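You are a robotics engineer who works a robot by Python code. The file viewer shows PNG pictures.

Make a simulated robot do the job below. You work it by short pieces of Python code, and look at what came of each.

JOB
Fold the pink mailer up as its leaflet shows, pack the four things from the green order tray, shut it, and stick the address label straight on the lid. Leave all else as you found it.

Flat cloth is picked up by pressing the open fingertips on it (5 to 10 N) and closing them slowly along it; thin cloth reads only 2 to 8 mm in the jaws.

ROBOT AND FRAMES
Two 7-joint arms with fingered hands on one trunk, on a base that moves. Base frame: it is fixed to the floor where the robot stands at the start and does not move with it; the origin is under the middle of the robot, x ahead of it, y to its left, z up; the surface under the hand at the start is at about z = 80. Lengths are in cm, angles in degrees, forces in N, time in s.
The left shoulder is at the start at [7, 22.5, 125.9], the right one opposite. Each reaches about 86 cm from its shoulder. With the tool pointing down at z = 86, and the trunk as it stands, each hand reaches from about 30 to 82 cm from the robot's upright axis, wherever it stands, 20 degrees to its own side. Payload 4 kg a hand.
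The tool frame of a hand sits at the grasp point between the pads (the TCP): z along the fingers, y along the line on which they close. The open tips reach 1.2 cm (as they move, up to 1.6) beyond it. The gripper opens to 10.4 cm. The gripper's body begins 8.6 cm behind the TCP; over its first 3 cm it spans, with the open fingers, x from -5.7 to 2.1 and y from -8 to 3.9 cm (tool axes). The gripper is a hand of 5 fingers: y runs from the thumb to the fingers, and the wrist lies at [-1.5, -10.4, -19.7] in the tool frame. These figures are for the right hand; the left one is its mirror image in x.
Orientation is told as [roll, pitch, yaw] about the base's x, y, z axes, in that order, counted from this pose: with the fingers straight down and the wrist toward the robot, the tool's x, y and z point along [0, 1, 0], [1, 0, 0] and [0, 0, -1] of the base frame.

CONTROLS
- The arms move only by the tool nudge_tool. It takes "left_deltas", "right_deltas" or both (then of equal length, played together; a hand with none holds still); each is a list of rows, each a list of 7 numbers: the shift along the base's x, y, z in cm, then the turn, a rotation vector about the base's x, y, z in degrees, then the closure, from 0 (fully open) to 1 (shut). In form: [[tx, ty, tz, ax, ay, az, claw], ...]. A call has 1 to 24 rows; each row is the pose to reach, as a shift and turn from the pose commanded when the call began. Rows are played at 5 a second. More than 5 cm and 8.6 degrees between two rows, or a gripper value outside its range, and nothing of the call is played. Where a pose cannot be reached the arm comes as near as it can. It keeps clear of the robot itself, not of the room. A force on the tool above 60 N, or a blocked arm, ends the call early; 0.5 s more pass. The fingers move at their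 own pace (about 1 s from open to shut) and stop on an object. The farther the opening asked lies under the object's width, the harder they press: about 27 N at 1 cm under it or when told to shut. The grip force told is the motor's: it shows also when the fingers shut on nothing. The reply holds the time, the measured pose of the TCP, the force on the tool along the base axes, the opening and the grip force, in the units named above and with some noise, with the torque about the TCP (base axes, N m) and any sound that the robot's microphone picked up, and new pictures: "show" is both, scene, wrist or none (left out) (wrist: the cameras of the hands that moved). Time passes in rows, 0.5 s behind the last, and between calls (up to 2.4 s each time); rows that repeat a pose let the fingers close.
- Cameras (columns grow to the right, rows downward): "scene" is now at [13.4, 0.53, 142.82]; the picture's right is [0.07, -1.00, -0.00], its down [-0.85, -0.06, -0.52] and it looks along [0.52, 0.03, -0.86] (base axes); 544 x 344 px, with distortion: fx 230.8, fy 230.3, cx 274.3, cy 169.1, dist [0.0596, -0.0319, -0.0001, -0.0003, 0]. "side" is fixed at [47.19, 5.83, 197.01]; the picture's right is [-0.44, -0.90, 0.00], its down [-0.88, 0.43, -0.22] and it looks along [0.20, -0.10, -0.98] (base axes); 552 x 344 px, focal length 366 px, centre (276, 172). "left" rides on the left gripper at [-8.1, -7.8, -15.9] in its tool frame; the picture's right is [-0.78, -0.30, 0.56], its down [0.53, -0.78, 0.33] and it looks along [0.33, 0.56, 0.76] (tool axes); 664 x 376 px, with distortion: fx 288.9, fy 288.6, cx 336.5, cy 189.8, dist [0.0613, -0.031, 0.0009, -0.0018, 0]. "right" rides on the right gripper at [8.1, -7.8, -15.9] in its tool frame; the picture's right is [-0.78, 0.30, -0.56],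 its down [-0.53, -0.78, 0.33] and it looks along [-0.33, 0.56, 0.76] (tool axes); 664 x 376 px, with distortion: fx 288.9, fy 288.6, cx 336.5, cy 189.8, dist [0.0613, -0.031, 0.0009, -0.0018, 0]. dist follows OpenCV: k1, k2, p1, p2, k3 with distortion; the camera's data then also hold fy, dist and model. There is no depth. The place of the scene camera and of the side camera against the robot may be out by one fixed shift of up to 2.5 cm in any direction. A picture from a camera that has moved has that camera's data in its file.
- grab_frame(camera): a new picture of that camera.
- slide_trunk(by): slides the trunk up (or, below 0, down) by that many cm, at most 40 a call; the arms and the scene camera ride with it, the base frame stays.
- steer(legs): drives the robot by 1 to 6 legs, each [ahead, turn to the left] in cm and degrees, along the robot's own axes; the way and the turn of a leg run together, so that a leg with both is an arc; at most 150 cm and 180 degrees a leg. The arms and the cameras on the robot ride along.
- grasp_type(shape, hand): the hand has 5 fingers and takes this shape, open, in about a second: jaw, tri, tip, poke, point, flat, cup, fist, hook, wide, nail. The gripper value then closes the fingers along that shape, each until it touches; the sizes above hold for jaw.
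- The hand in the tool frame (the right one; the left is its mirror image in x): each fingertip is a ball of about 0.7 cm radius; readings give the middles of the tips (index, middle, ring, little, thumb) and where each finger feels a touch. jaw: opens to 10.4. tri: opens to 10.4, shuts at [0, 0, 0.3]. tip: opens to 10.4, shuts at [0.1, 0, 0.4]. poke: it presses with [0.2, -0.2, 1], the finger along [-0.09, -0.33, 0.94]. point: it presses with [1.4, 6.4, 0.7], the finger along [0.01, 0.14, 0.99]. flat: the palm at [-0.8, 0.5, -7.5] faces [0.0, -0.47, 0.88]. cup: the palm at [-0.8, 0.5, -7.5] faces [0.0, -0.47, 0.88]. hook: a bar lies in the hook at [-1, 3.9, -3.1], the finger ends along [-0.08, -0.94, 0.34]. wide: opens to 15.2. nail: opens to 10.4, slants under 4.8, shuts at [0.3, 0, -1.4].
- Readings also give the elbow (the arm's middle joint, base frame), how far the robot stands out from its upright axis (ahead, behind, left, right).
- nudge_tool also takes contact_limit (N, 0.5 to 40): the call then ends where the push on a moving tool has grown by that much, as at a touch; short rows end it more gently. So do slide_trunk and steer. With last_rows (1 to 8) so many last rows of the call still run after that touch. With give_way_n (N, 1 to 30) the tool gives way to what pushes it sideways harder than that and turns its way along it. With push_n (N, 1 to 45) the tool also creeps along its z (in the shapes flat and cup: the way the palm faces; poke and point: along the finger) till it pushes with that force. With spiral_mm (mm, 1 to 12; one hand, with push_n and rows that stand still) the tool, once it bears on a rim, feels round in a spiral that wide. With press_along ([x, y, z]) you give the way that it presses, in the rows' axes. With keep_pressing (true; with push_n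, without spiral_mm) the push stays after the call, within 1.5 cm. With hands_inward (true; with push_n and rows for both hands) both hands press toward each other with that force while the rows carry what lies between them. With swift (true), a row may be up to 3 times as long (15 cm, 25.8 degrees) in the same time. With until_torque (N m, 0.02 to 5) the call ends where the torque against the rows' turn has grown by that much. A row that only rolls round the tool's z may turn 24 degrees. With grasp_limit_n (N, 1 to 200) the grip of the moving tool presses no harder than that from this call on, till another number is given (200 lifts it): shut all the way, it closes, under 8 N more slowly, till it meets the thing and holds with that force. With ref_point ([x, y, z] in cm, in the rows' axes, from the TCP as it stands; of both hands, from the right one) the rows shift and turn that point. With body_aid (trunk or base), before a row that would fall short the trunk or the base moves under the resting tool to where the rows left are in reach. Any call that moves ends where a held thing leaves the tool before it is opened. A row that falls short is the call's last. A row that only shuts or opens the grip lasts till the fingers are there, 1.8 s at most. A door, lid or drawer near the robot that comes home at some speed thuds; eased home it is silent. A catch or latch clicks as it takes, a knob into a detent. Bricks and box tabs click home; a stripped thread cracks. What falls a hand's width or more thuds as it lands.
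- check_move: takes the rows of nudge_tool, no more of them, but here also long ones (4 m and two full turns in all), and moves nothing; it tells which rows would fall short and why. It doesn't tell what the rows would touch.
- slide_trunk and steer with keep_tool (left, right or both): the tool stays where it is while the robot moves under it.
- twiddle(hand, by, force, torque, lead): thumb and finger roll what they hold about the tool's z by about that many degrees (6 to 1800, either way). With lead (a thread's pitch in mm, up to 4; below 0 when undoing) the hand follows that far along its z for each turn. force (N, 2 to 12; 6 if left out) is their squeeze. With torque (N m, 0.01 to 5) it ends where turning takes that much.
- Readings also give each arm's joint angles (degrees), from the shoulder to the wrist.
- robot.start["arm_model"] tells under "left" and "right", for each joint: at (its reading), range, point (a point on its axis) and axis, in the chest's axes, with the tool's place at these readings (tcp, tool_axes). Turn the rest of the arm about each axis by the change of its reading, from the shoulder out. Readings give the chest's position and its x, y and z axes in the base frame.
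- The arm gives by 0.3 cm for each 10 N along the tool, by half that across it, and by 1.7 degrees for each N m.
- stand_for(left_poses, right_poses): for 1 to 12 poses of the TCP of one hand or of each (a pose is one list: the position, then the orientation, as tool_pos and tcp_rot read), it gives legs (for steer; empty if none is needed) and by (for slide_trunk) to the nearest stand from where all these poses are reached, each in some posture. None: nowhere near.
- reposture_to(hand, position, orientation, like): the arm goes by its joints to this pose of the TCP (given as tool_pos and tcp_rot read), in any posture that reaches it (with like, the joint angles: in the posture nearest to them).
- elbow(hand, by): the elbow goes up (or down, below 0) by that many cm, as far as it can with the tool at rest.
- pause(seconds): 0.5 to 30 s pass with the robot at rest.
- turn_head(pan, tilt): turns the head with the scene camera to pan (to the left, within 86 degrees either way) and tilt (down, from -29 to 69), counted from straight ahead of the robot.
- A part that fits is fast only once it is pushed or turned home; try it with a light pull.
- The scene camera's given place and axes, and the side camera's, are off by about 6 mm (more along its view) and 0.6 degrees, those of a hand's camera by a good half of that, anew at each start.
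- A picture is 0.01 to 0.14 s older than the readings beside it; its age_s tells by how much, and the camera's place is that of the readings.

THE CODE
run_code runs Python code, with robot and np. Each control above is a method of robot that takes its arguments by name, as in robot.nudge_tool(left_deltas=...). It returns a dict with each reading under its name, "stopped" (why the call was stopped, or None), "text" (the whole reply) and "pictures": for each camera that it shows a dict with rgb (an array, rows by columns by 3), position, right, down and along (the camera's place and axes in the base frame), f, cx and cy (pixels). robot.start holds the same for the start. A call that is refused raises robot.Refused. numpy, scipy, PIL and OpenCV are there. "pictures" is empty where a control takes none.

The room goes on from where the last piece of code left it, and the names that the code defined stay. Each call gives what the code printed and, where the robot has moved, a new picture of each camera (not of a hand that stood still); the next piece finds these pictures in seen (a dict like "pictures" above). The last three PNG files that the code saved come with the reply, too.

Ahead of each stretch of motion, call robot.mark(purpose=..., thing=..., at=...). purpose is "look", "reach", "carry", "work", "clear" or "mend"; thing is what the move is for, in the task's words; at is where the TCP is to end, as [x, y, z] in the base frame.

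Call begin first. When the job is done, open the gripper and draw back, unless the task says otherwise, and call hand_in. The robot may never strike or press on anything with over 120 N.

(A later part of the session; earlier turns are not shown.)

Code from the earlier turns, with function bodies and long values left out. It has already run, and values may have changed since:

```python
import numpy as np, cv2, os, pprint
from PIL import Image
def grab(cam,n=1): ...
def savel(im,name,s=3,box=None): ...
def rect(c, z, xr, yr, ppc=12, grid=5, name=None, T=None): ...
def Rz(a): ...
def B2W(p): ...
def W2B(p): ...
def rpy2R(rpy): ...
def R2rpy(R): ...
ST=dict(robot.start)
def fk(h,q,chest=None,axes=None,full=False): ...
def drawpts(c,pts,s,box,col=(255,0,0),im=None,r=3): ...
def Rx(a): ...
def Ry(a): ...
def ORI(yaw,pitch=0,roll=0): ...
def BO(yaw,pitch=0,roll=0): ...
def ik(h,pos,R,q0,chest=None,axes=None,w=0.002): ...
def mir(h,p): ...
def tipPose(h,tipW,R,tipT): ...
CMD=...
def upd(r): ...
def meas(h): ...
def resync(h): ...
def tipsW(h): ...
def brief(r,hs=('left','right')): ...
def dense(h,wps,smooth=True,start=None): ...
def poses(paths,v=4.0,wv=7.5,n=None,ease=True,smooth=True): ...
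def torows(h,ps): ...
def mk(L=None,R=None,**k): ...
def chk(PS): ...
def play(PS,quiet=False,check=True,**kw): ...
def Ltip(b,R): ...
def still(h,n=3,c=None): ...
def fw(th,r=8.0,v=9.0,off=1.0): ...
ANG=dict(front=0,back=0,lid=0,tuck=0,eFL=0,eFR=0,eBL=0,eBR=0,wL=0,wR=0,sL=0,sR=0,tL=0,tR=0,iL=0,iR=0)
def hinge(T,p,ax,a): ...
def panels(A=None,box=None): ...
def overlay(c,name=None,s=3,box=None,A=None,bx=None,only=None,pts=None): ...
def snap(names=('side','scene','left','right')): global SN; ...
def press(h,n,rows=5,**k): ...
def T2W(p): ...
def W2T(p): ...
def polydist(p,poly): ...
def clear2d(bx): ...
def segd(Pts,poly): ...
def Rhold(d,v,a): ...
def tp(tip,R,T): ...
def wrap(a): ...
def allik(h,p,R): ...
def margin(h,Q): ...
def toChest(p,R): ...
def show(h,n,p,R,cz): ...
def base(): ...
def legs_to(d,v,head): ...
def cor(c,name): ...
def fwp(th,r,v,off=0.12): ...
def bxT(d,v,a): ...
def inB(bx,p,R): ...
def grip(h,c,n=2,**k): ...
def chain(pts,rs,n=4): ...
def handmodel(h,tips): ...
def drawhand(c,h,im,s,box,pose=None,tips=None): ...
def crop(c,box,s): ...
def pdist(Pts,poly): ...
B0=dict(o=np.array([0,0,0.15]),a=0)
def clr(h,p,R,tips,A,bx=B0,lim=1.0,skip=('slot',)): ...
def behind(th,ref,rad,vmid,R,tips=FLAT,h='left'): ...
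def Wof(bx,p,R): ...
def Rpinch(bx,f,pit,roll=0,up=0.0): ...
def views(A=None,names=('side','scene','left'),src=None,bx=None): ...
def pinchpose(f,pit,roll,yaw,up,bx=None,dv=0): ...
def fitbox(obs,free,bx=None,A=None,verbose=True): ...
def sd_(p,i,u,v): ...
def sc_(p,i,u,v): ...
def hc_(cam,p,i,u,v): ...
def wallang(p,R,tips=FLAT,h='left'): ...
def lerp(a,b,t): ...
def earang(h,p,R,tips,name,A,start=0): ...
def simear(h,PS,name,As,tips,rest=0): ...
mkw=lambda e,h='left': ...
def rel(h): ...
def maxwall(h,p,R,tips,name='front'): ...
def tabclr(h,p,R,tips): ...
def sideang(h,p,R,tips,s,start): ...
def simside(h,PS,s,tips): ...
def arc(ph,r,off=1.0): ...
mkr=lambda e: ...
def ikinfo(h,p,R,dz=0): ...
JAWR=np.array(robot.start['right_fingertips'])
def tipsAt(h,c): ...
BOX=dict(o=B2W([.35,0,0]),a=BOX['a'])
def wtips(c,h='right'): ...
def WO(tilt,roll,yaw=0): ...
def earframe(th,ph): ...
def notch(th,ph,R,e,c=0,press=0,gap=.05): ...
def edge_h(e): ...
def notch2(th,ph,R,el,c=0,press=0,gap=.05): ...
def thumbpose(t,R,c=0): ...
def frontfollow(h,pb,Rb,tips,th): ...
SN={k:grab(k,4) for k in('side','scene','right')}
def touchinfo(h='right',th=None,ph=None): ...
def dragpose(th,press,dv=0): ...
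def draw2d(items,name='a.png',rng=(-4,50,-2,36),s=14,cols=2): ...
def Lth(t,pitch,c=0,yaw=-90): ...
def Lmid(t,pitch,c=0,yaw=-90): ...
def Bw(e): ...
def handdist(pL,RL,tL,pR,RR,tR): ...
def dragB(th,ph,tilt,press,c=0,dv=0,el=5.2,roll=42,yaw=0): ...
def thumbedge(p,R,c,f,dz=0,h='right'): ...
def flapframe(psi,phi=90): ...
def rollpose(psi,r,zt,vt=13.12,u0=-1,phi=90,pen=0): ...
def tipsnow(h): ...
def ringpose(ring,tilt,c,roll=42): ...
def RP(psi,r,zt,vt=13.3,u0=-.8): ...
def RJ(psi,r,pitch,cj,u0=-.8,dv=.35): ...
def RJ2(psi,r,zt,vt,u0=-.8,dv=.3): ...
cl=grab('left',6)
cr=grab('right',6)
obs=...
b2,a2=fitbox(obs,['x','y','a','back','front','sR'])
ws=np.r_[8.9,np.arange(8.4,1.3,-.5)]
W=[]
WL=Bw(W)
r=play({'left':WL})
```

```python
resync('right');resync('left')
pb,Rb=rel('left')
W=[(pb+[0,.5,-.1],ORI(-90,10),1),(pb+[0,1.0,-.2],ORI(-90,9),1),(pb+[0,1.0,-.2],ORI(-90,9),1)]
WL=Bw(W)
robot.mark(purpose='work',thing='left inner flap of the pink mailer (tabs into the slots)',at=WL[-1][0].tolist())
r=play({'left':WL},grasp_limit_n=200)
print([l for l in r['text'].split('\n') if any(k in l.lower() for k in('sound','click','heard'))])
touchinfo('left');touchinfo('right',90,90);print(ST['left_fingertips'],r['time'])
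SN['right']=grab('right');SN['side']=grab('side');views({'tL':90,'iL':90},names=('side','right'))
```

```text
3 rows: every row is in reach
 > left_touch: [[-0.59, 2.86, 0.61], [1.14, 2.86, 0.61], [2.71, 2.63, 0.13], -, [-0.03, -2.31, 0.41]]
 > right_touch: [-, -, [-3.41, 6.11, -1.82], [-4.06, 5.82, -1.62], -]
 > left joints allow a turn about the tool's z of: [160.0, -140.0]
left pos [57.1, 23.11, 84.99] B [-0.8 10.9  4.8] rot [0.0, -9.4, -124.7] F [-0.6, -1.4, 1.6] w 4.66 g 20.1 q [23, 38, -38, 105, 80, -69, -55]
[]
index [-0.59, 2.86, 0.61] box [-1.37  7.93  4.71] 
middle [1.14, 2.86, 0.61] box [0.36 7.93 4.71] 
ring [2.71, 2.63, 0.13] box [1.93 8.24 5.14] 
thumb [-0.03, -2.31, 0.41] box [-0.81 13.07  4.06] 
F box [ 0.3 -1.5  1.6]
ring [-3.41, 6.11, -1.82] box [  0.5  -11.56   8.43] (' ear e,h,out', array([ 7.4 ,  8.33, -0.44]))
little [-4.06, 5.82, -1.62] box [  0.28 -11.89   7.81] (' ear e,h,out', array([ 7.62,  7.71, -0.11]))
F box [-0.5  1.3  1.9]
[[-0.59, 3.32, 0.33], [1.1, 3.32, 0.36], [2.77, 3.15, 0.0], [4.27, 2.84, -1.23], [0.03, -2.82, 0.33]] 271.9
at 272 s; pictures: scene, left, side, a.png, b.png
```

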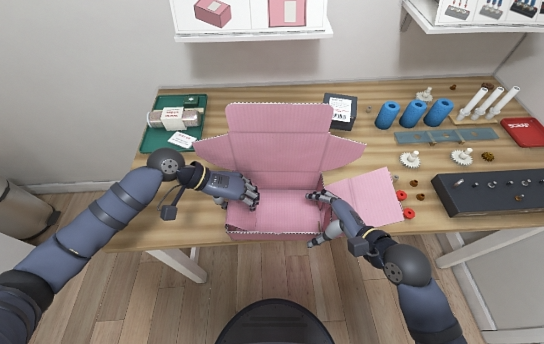

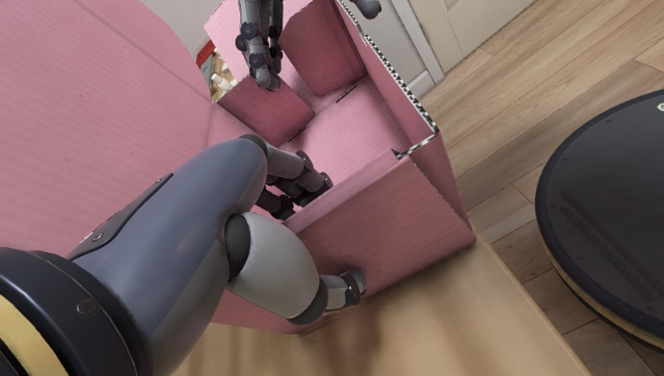

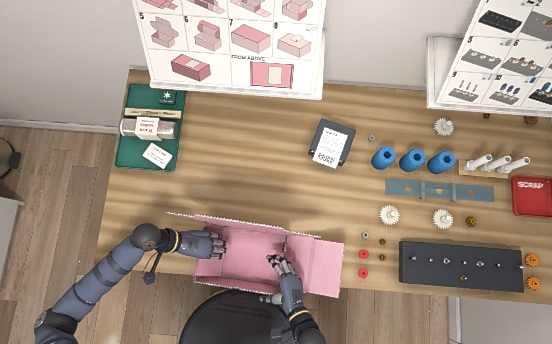

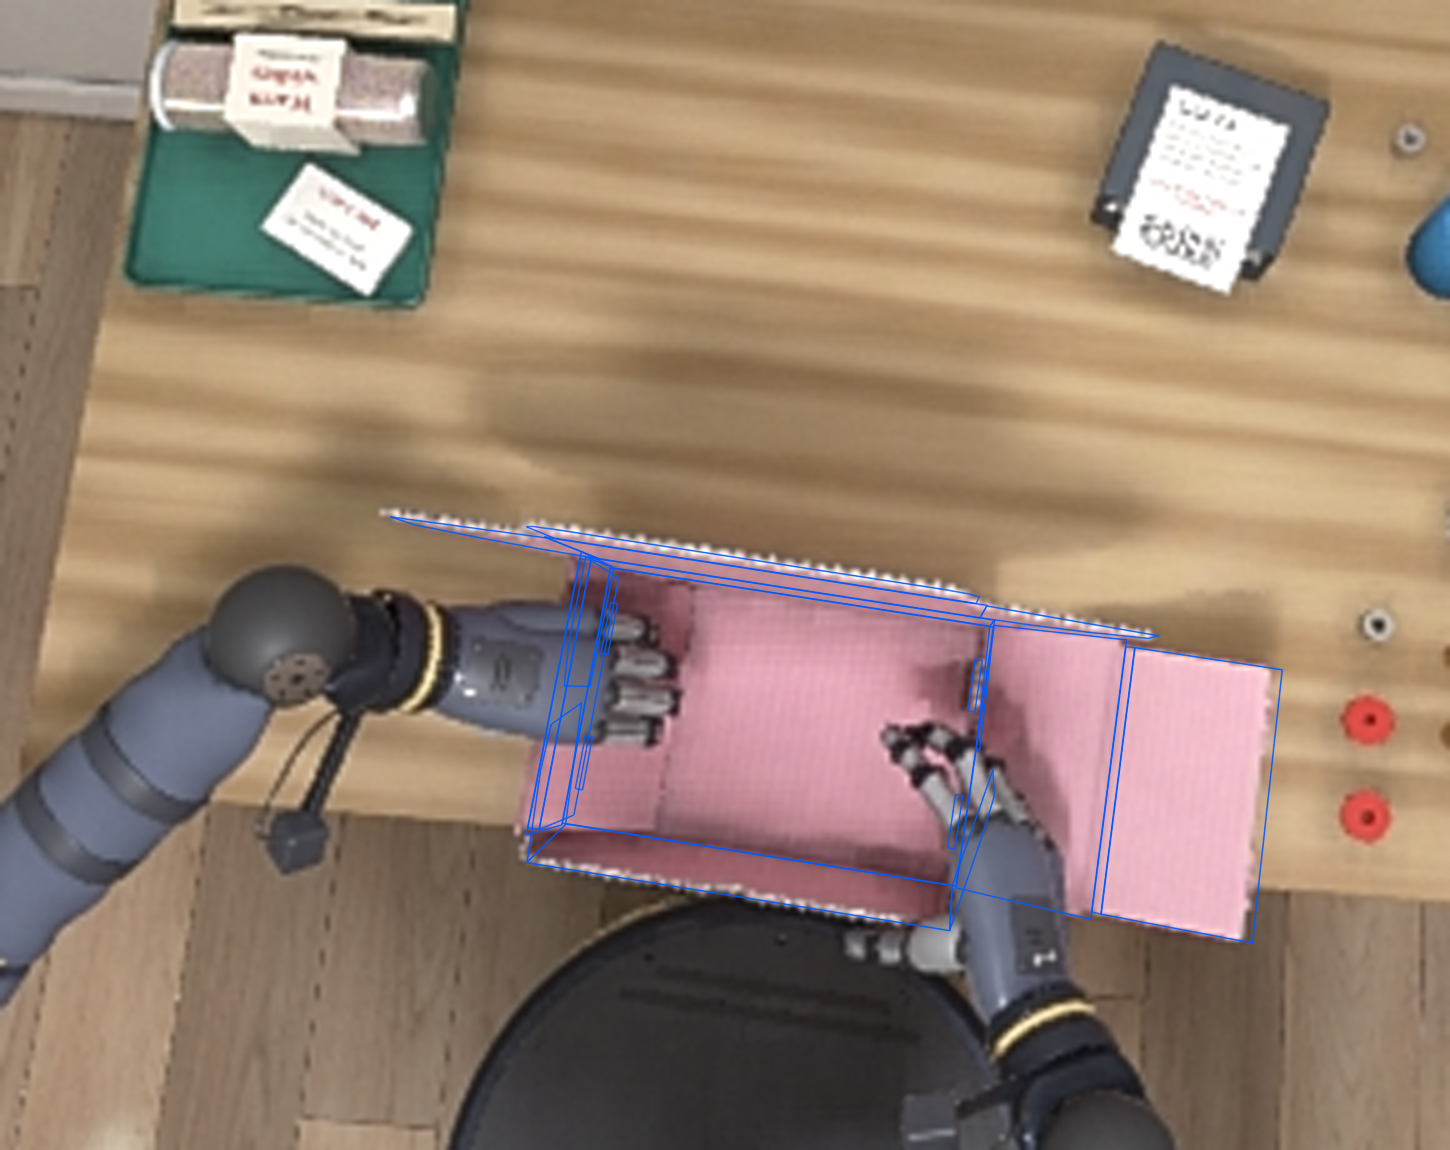

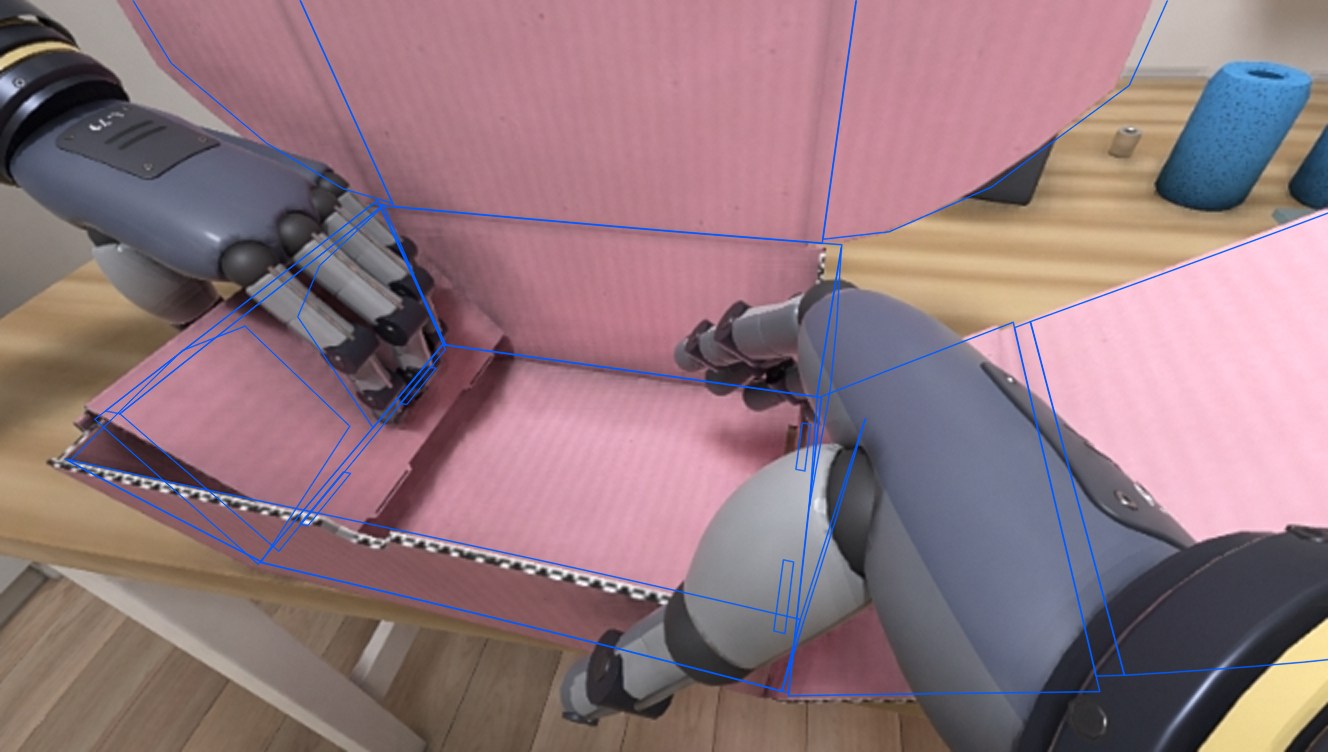

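```python
obs=[sd_('iR',2,1270,668),sd_('iR',1,1243,937),sd_('wL',4,382,511),sd_('wR',4,1153,636),sd_('front',2,522,855),
 hc_('right','front',2,53,462),hc_('right','back',3,821,247),hc_('right','sR',2,1002,326)]
b2,a2=fitbox(obs,['x','y','a','back','front','sR'])
BOX.update(o=b2['o'],a=b2['a']);ANG.update({k:round(float(a2[k]),1) for k in('back','front','sR')});ANG.update(eBR=88,eFR=80)
touchinfo('left');touchinfo('right',ANG['back'],88);print(rel('left')[0])
pb,Rb=rel('right');print(pb,R2rpy(Rb))
k=np.array([-3.41,6.11,-1.82]);kc=pb+Rb@k
def thumbgap(p,R,f):
    M,Lb=handmodel('right',JAWR);m=Lb=='thumb';W_=(M[:,:3]@R.T+p)[m];X=np.vstack([np.linspace(np.r_[W_[i],M[m,3][i]],np.r_[W_[i+1],M[m,3][i+1]],6) for i in range(len(W_)-1)])
    d=pdist(X[:,:3],panels({'front':f},B0)['front'])-X[:,3];return d.min()
print('now gap',thumbgap(pb,Rb,ANG['front']))
for dt,dy in((0,0),(4,0),(8,0),(0,-8),(4,-8),(8,-8),(4,-14),(8,-14),(4,-20)):
    Rn=Rz(dy)@Ry(-dt)@Rb;pn=kc+[0,.6,-.3]-Rn@k
    f=80
    while thumbgap(pn,Rn,f)<0.0 and f<95: f+=.25
    print(dt,dy,pn.round(1),'front',f,clr('right',pn,Rn,JAWR,{'front':f,'eBR':95,'eFR':80},lim=1.5),ikinfo('right',*inB(BOX,pn,Rn)))
```

```text
T [  7.42 -45.95   0.15] yaw-TA -4.4 {} {'back': np.float64(91.0), 'front': np.float64(80.3), 'sR': np.float64(39.8)} res [0.2 0.2 0.1 0.2 0.4 0.3 0.5 0.3]
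index [-0.59, 2.86, 0.61] box [-1.51  7.42  4.71] 
middle [1.14, 2.86, 0.61] box [0.22 7.43 4.71] 
ring [2.71, 2.63, 0.13] box [1.79 7.74 5.14] 
thumb [-0.03, -2.31, 0.41] box [-0.96 12.56  4.06] 
F box [ 0.3 -1.5  1.6]
ring [-3.41, 6.11, -1.82] box [  0.44 -12.06   8.43] (' ear e,h,out', array([ 7.31,  8.46, -0.2 ]))
little [-4.06, 5.82, -1.62] box [  0.22 -12.4    7.81] (' ear e,h,out', array([7.55, 7.84, 0.13]))
F box [-0.6  1.3  1.9]
[-0.92 10.35  4.84]
[-5.53 -7.99  8.44] [42.1  -8.6  -3.04]
now gap 0.1495103492172516
0 0 [-5.5 -7.4  8.1] front 80.75 {'front': (-0.1, 'thumb'), 'eFR': (0.1, 'ring'), 'eBR': (-0.5, 'ring')} ([-27, 3, -4, 133, 33, -54, 14], 10)
4 0 [-5.5 -7.4  7.7] front 83.0 {'front': (-0.1, 'thumb'), 'eFR': (-0.0, 'little'), 'eBR': (-0.5, 'ring')} ([-30, 3, -4, 132, 36, -47, 8], 12)
8 0 [-5.5 -7.4  7.3] front 84.0 {'front': (-0.1, 'thumb'), 'eFR': (-0.2, 'little'), 'eBR': (-0.5, 'ring')} ([-31, 3, -4, 130, 40, -42, 2], 13)
0 -8 [-4.9 -6.6  8.1] front 83.0 {'front': (-0.1, 'thumb'), 'eFR': (-0.3, 'little'), 'eBR': (-0.5, 'ring')} ([-29, 5, -11, 134, 16, -47, 31], 9)
4 -8 [-4.9 -6.6  7.7] front 84.75 {'front': (-0.1, 'thumb'), 'eFR': (-0.6, 'little'), 'eBR': (-0.5, 'ring')} ([-30, 9, -13, 133, 14, -39, 33], 11)
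8 -8 [-4.9 -6.6  7.3] front 85.5 {'front': (-0.1, 'thumb'), 'eFR': (-0.7, 'little'), 'eBR': (-0.5, 'ring')} ([-32, 9, -13, 131, 15, -32, 29], 13)
4 -14 [-4.4 -6.1  7.7] front 86.75 {'front': (-0.1, 'thumb'), 'eFR': (-0.9, 'little'), 'eBR': (-0.5, 'ring')} ([-29, 11, -20, 132, -5, -38, 53], 11)
8 -14 [-4.3 -6.1  7.3] front 87.25 {'front': (-0.1, 'thumb'), 'eFR': (-0.9, 'little'), 'eBR': (-0.5, 'ring')} ([-30, 11, -20, 130, -9, -32, 53], 13)
4 -20 [-3.8 -5.6  7.7] front 89.5 {'front': (-0.1, 'thumb'), 'eFR': (-0.9, 'little'), 'eBR': (-0.5, 'ring')} ([-26, 13, -27, 132, -23, -42, 71], 12)
at 272 s; pictures: none, as the robot has not moved
```

```python
pl,Rl=W2B(CMD['left'][0]),Rz(-BOX['a'])@CMD['left'][1]
WL=Bw([(pl+[0,-.3,0],Rl,1),(pl+[0,-.55,0],Rl,1)])
robot.mark(purpose='work',thing='left inner flap of the pink mailer (ease the grip)',at=WL[-1][0].tolist())
r=play({'left':WL},grasp_limit_n=3)
touchinfo('left');print(ST['left_fingertips'])
if r['stopped']: resync('right')
resync('right')
pb,Rb=rel('right');kc=pb+Rb@k
Rn=Rz(-15)@Ry(-4)@Rb;pn=kc+[.2,.45,-.3]-Rn@k
WR=Bw([(kc+[0,.1,-.25]-Rz(-3)@Ry(-1)@Rb@k,Rz(-3)@Ry(-1)@Rb,0),(pn,Rn,0)])
robot.mark(purpose='work',thing='front wall of the pink mailer',at=WR[-1][0].tolist())
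r=play(mk(R=WR,v=.6,wv=3))
touchinfo('left');touchinfo('right',90,90);print(ST['right_fingertips'],r['time'])
SN['right']=grab('right');SN['side']=grab('side');SN['left']=grab('left');views({'tL':70,'iL':70,'front':87},names=('side','left','right'))
```

```text
2 rows: every row is in reach
 > left_touch: [[-0.62, 2.73, 0.67], [1.21, 2.72, 0.74], [2.72, 2.46, 0.29], -, [-0.11, -2.59, 0.42]]
 > right_touch: [-, -, [-3.62, 6.25, -1.74], [-4.1, 6.2, -1.72], -]
 > left joints allow a turn about the tool's z of: [160.0, -140.0]
left pos [57.03, 22.88, 84.94] B [-0.9 10.1  4.8] rot [0.0, -9.2, -124.7] F [0.7, 1.1, 4.3] w 4.68 g 4.4 q [23, 37, -39, 105, 80, -69, -54]
index [-0.62, 2.73, 0.67] box [-1.46  7.31  4.57] 
middle [1.21, 2.72, 0.74] box [0.37 7.32 4.49] 
ring [2.72, 2.46, 0.29] box [1.88 7.65 4.9 ] 
thumb [-0.11, -2.59, 0.42] box [-0.97 12.61  3.96] 
F box [-0.1  1.3  4.3]
[[-0.55, 3.28, 0.43], [1.0, 3.28, 0.42], [2.71, 3.08, 0.02], [4.27, 2.84, -1.23], [-0.07, -3.24, 0.31]]
7 rows: every row is in reach
 > left_touch: [[-0.56, 2.72, 0.74], [1.17, 2.72, 0.74], [2.75, 2.48, 0.33], -, [-0.06, -2.62, 0.38]]
 > right_touch: [-, -, [-3.53, 6.41, -2.1], [-4.07, 6.52, -1.73], [0.5, -4.06, -3.76]]
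 > right joints allow a turn about the tool's z of: [10.0, -320.0]
right pos [45.05, 11.62, 87.77] B [-4.2 -6.   7.6] rot [42.2, -12.4, -52.8] F [-2.8, 0.2, 1.4] w 9.51 g 0.0 q [-31, 3, -15, 132, 1, -38, 40]
index [-0.56, 2.72, 0.74] box [-1.39  7.26  4.49] 
middle [1.17, 2.72, 0.74] box [0.34 7.26 4.49] 
ring [2.75, 2.48, 0.33] box [1.91 7.57 4.86] 
thumb [-0.06, -2.62, 0.38] box [-0.92 12.59  4.02] 
F box [0.7 0.9 2.7]
ring [-3.53, 6.41, -2.1] box [  0.64 -11.78   8.2 ] (' ear e,h,out', array([ 7.26,  8.1 , -0.22]))
little [-4.07, 6.52, -1.73] box [  0.82 -12.     7.6 ] (' ear e,h,out', array([7.08, 7.5 , 0.  ]))
thumb [0.5, -4.06, -3.76] box [-9.32 -6.59  9.8 ] (' ear e,h,out', array([17.22,  9.7 , -5.41]))
F box [-2.4 -1.4  1.4]
[[0.61, 5.81, 0.33], [-1.16, 5.93, 0.35], [-2.78, 5.89, -0.08], [-4.32, 5.75, -2.07], [-0.03, -5.99, 0.08]] 275.5
at 276 s; pictures: scene, right, left, side, a.png, b.png, c.png
```

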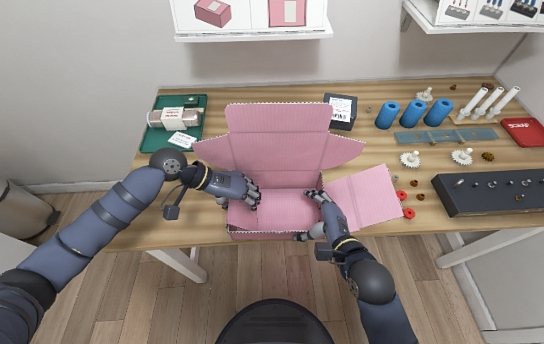

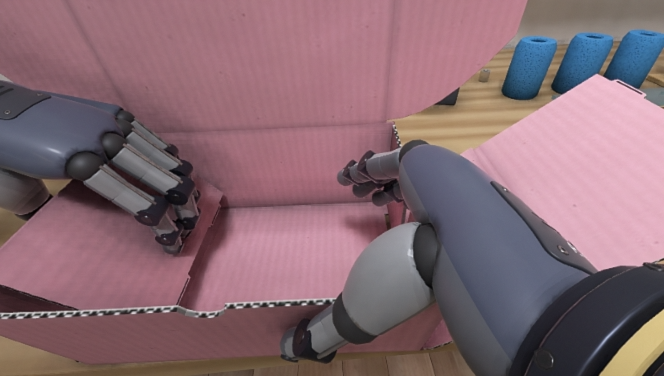

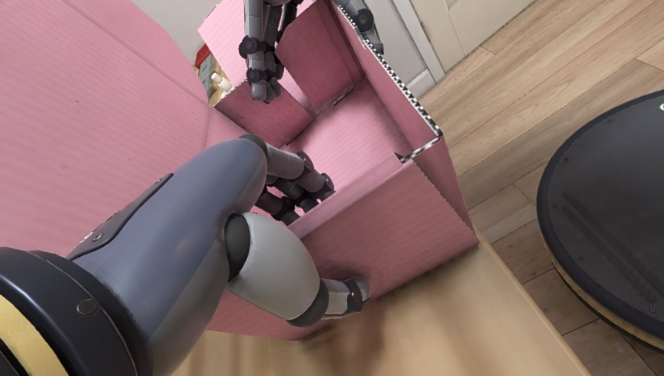

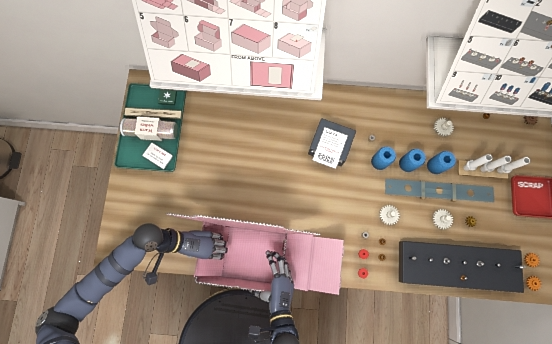

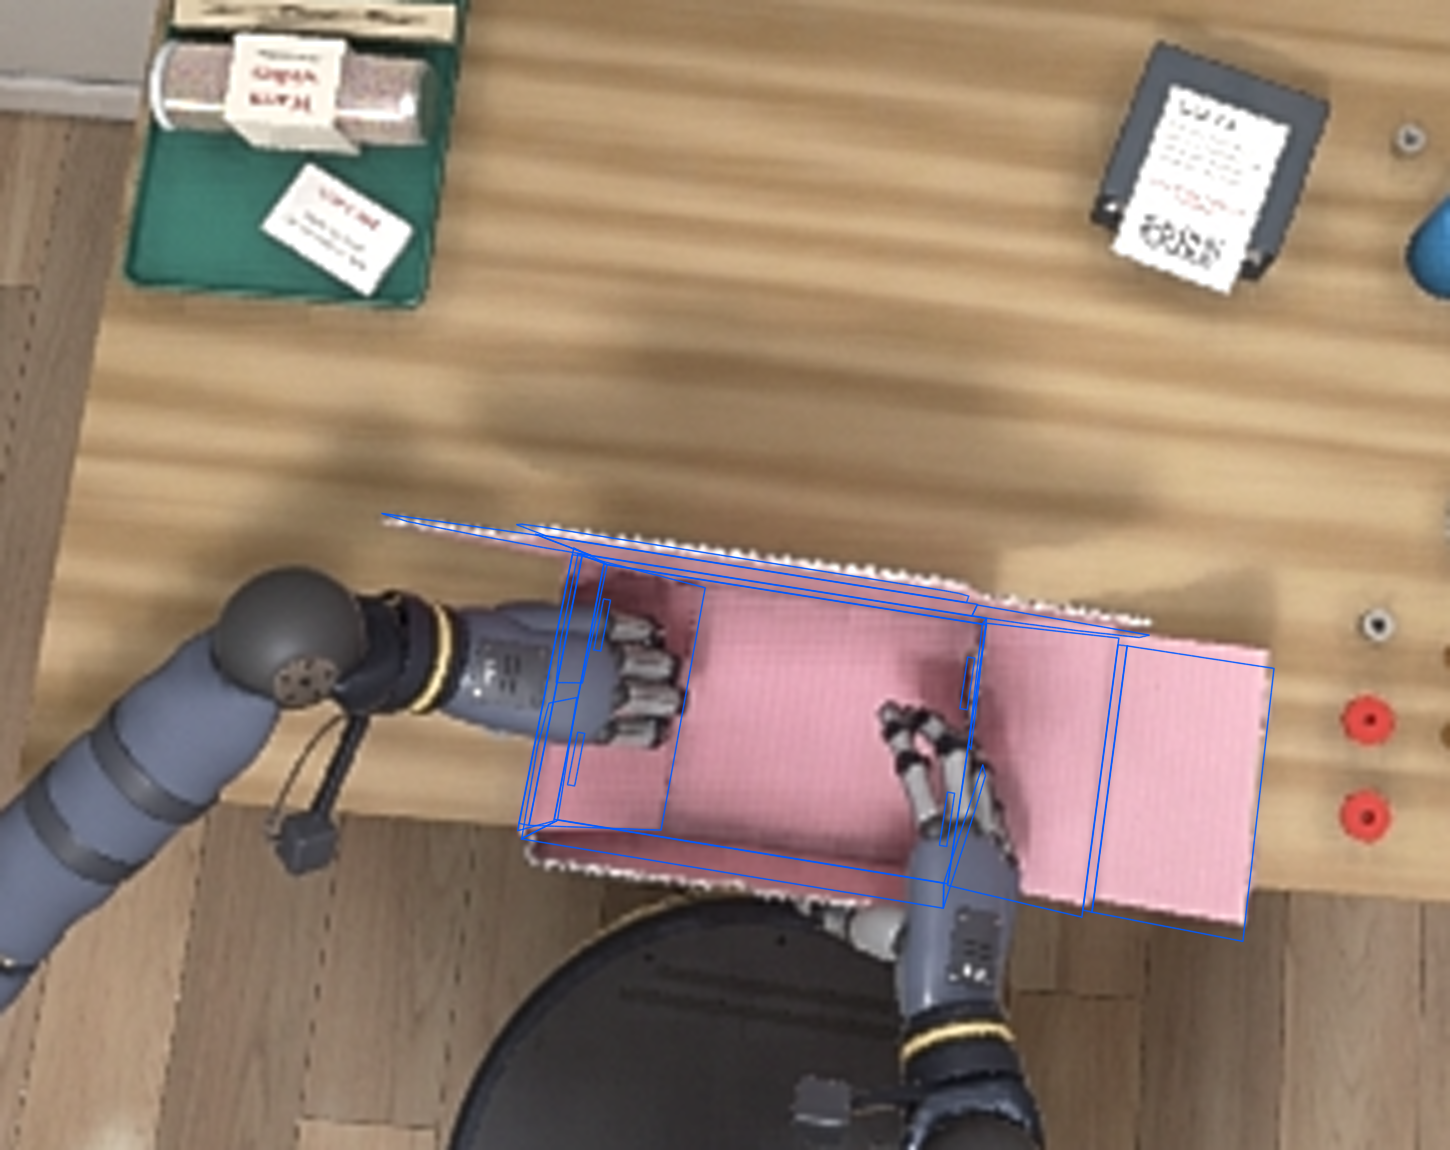

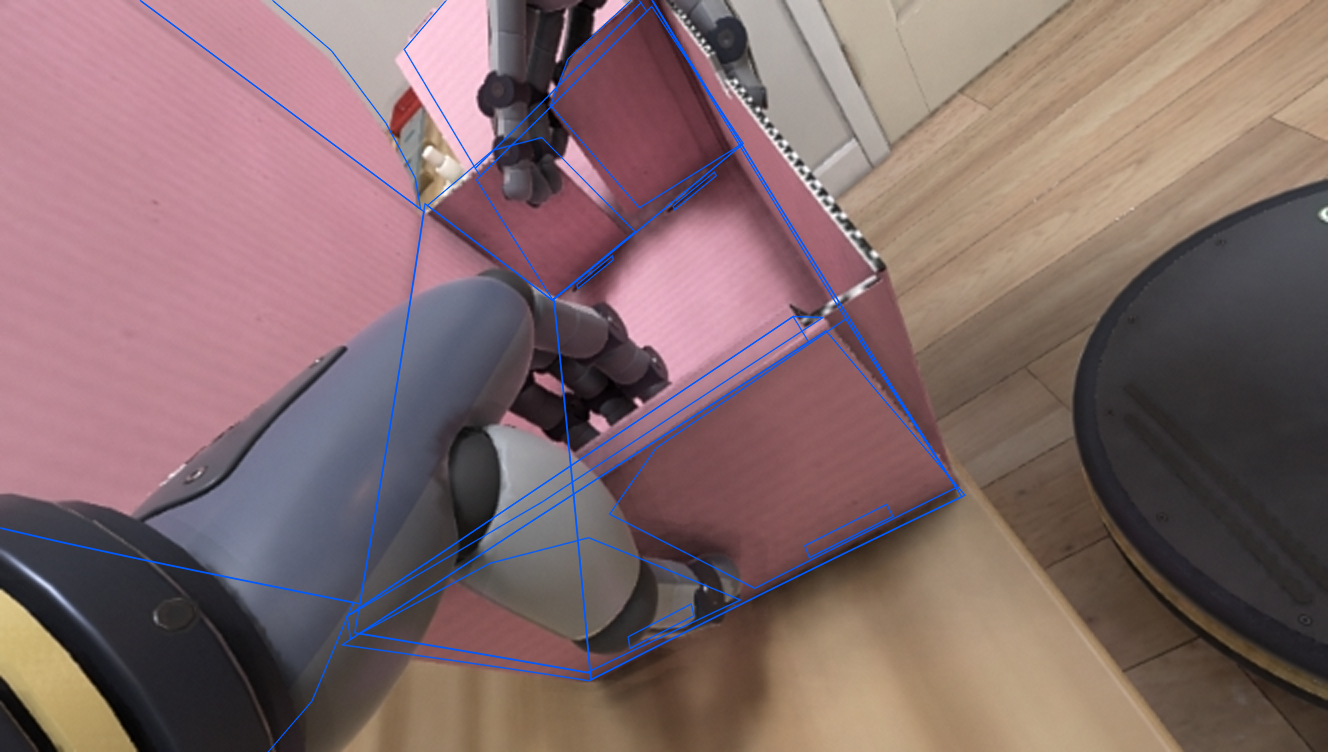

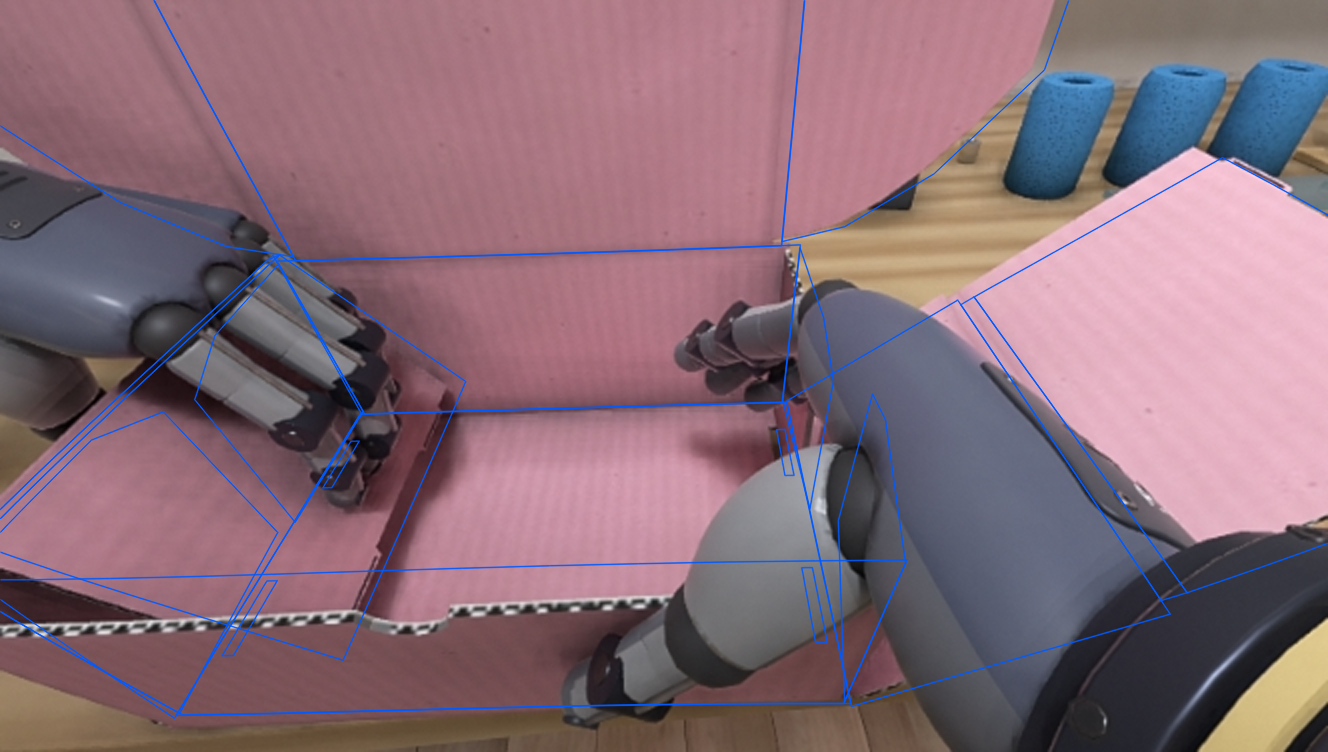

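```python
robot.mark(purpose='mend',thing='left inner flap of the pink mailer (hold)',at=CMD['left'][0].tolist())
r=play({'left':[tuple(CMD['left'])]},grasp_limit_n=15,check=False)
pb,Rb=W2B(CMD['right'][0]),Rz(-BOX['a'])@CMD['right'][1];kc=pb+Rb@k
Rn=WO(4,42,-6)
WR=Bw([(kc+[-.2,-.1,1.2]-(Rz(4)@Ry(2)@Rb)@k,Rz(4)@Ry(2)@Rb,0),(kc+[0,-.1,3.3]-Rn@k,Rn,0)])
robot.mark(purpose='mend',thing='front and back wall of the pink mailer',at=WR[-1][0].tolist())
r=play(mk(R=WR,v=1.,wv=4),grasp_limit_n=200)
touchinfo('left');touchinfo('right',90,90);print(ST['left_grasp_force'],ST['left_gripper_width'],r['time'])
SN['right']=grab('right');SN['side']=grab('side');SN['left']=grab('left');views({'tL':72,'iL':72},names=('side','left','right'))
```

```text
> left_mean force: [1.57, 0.85, 2.61]
 > left_touch: [[-0.58, 2.7, 0.53], [1.11, 2.66, 0.65], [2.67, 2.52, 0.29], -, [0.02, -2.46, 0.42]]
 > right_mean force: [-2.24, 0.24, 1.55]
 > right_touch: [-, -, [-3.39, 6.38, -2.22], [-4.04, 6.2, -1.84], [0.07, -5.08, 0.26]]
 > left joints allow a turn about the tool's z of: [160.0, -140.0]
left pos [56.96, 22.81, 84.97] B [-0.9 10.   4.8] rot [0.1, -8.8, -124.5] F [2.4, 1.5, 1.7] w 4.55 g 14.7 q [23, 37, -39, 105, 80, -69, -54]
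6 rows: every row is in reach
 > left_touch: [[-0.57, 2.76, 0.67], [1.02, 2.61, 0.6], [2.72, 2.42, 0.2], -, [0.12, -2.29, 0.32]]
 > right joints allow a turn about the tool's z of: [50.0, -40.0]
right pos [43.74, 11.07, 92.04] B [-5.  -7.2 11.9] rot [42.2, -3.6, -41.1] F [0.5, 0.4, -0.4] w 10.12 g 0.1 q [-20, 20, -14, 140, 22, -59, 46]
index [-0.57, 2.76, 0.67] box [-1.43  7.06  4.43] 
middle [1.02, 2.61, 0.6] box [0.16 7.23 4.47] 
ring [2.72, 2.42, 0.2] box [1.86 7.49 4.84] 
thumb [0.12, -2.29, 0.32] box [-0.77 12.11  3.99] 
F box [0.9 0.8 0.7]
ring [-3.39, 6.38, -2.22] box [  0.93 -11.84  11.66] (' ear e,h,out', array([ 6.97, 11.56, -0.16]))
little [-4.04, 6.2, -1.84] box [  0.77 -12.05  10.93] (' ear e,h,out', array([ 7.13, 10.83,  0.05]))
thumb [0.07, -5.08, 0.26] box [-10.01  -6.39  11.43] (' ear e,h,out', array([17.91, 11.33, -5.61]))
F box [ 0.2  0.6 -0.4]
15.0 4.48 279.4
at 279 s; pictures: scene, right, left, side, a.png, b.png, c.png
```

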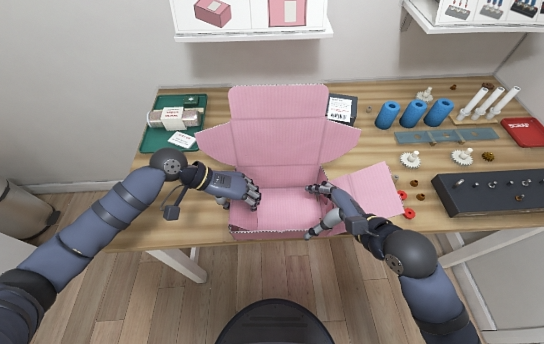

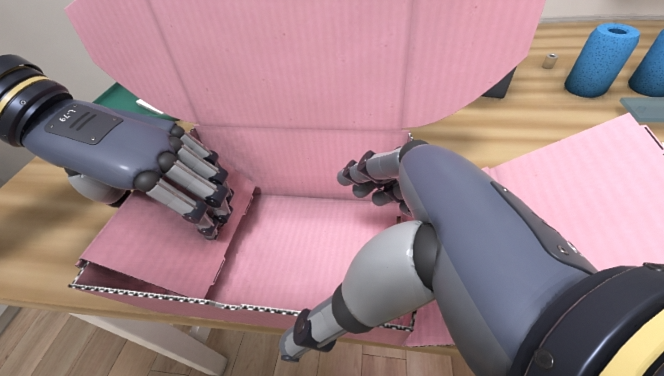

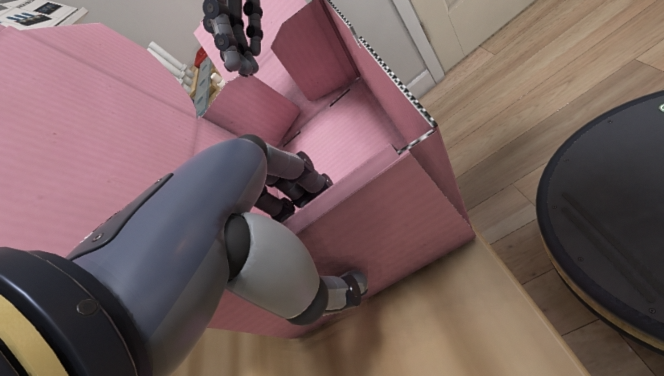

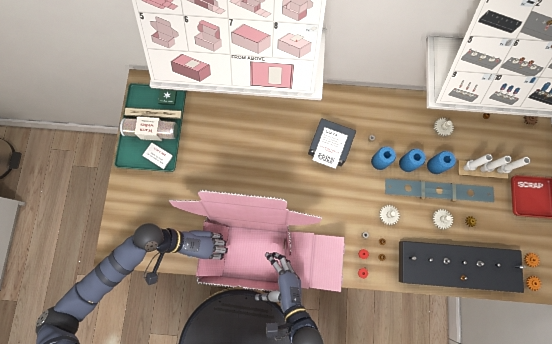

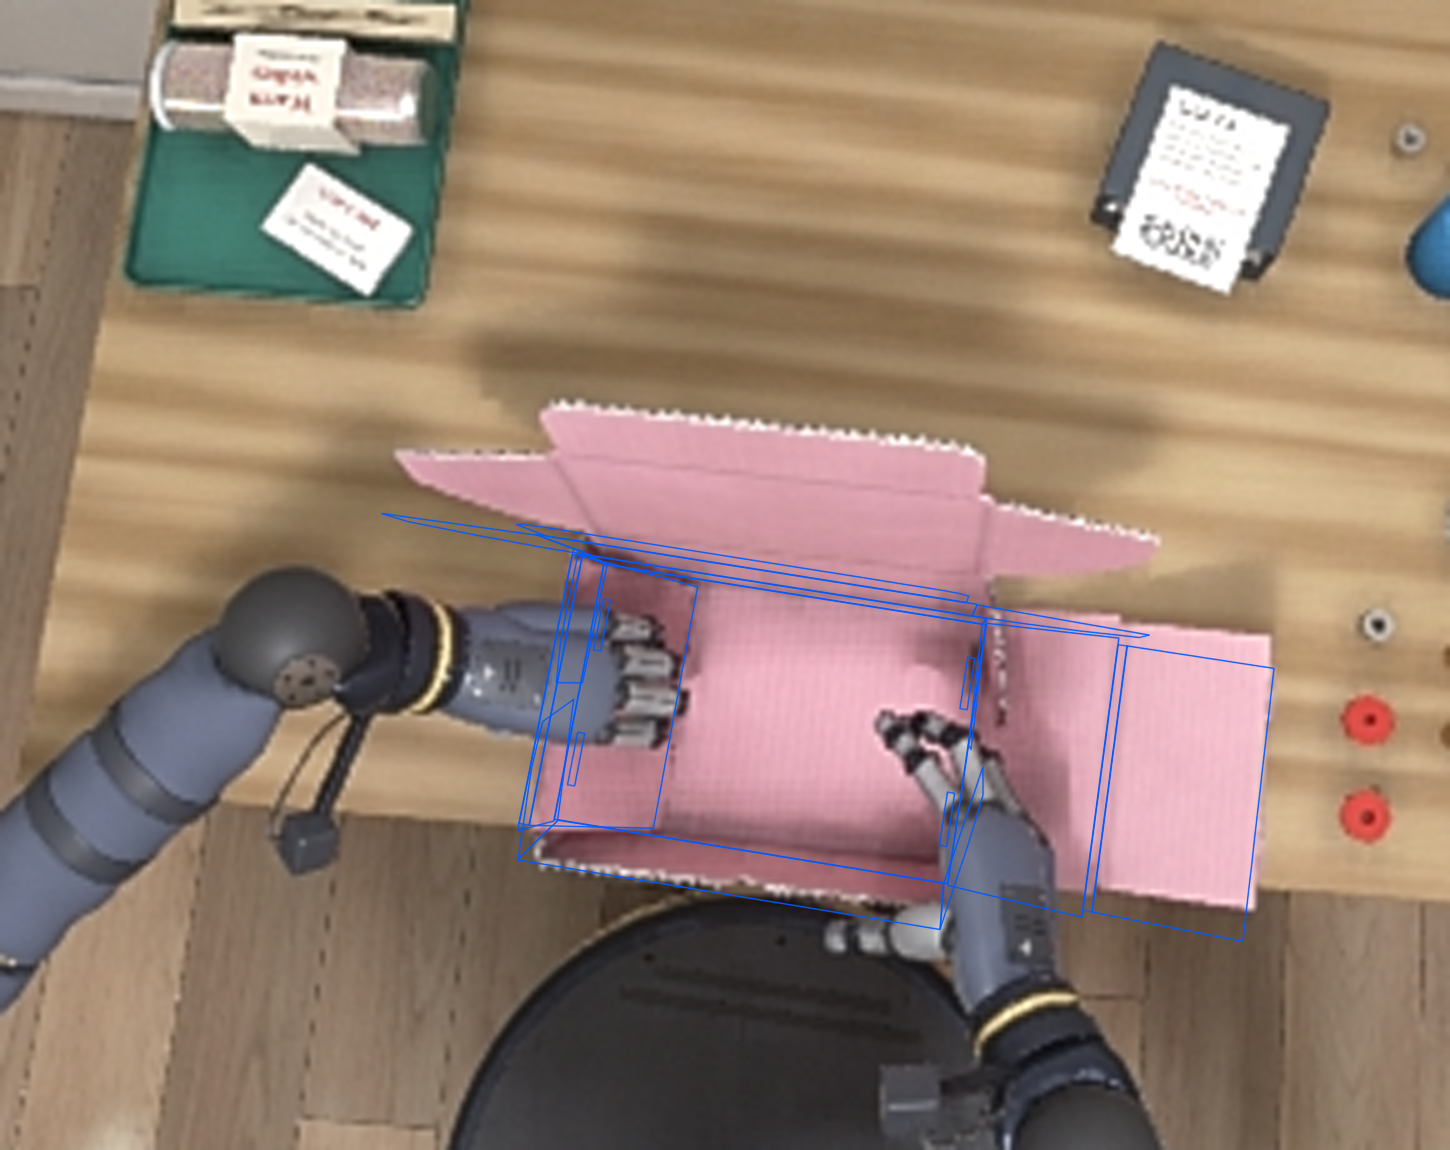

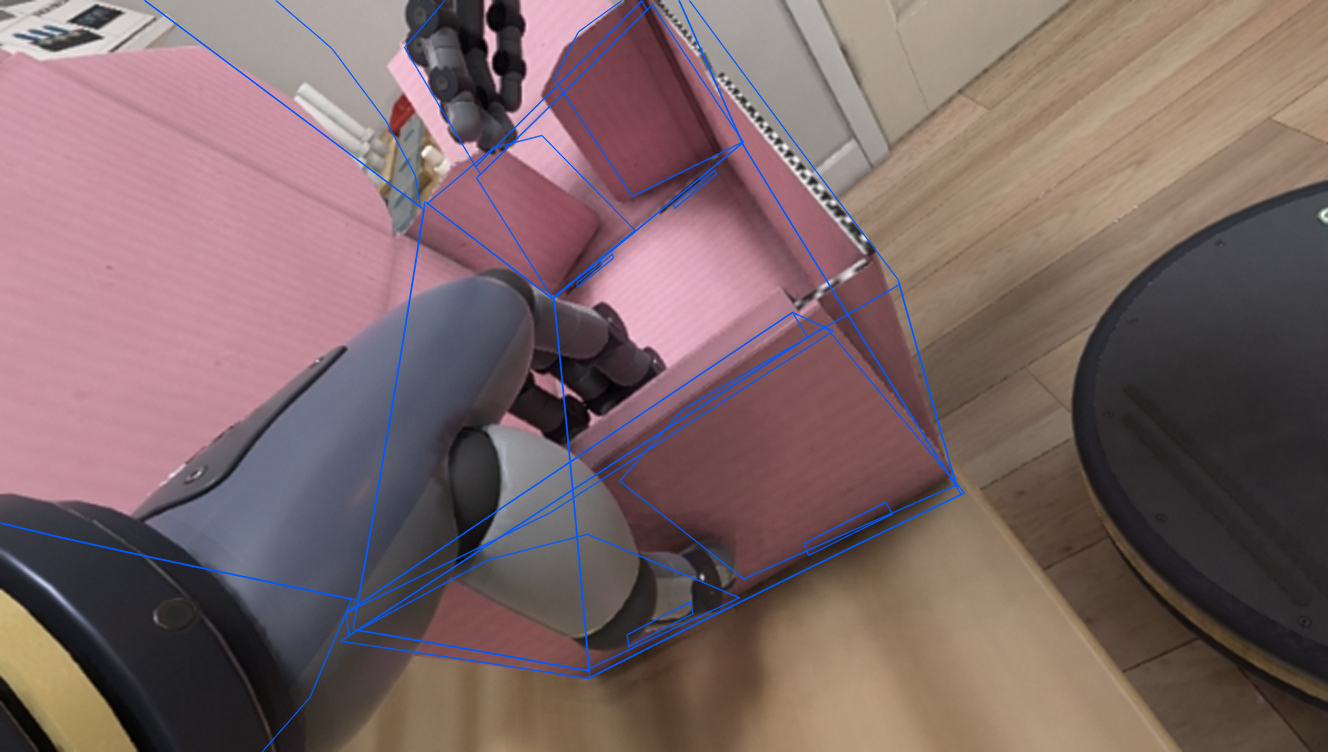

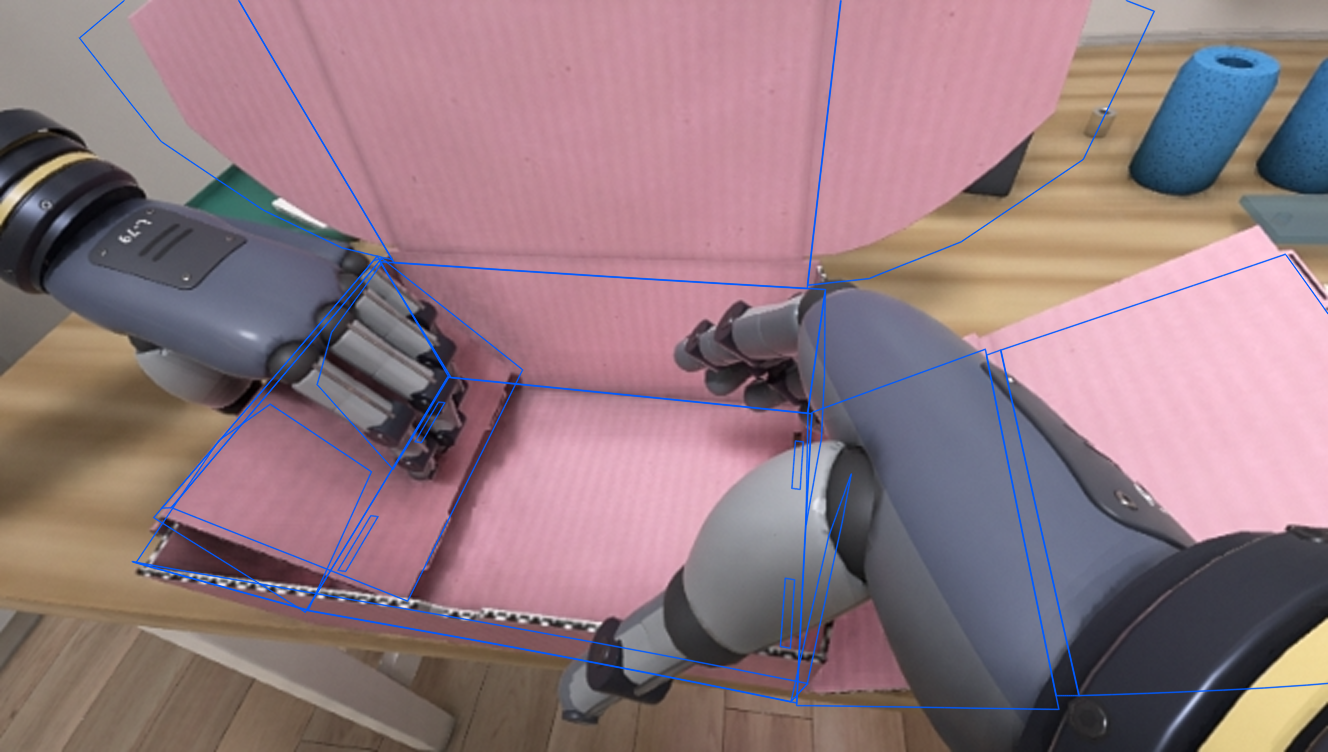

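```python
cl=grab('left',5);cr=grab('right',5);cs=grab('scene',4)
Image.fromarray(crop(cl,(365,110,455,185),15)).save('a.png')
Image.fromarray(crop(cr,(55,235,125,305),16)).save('b.png')
Image.fromarray(crop(cs,(205,170,275,250),15)).save('c.png')
print(W2B(cl['position']),W2B(cr['position']))
```

```text
[-8.98 20.04 19.08] [-14.41 -10.71  28.73]
at 279 s; pictures: a.png, b.png, c.png
```

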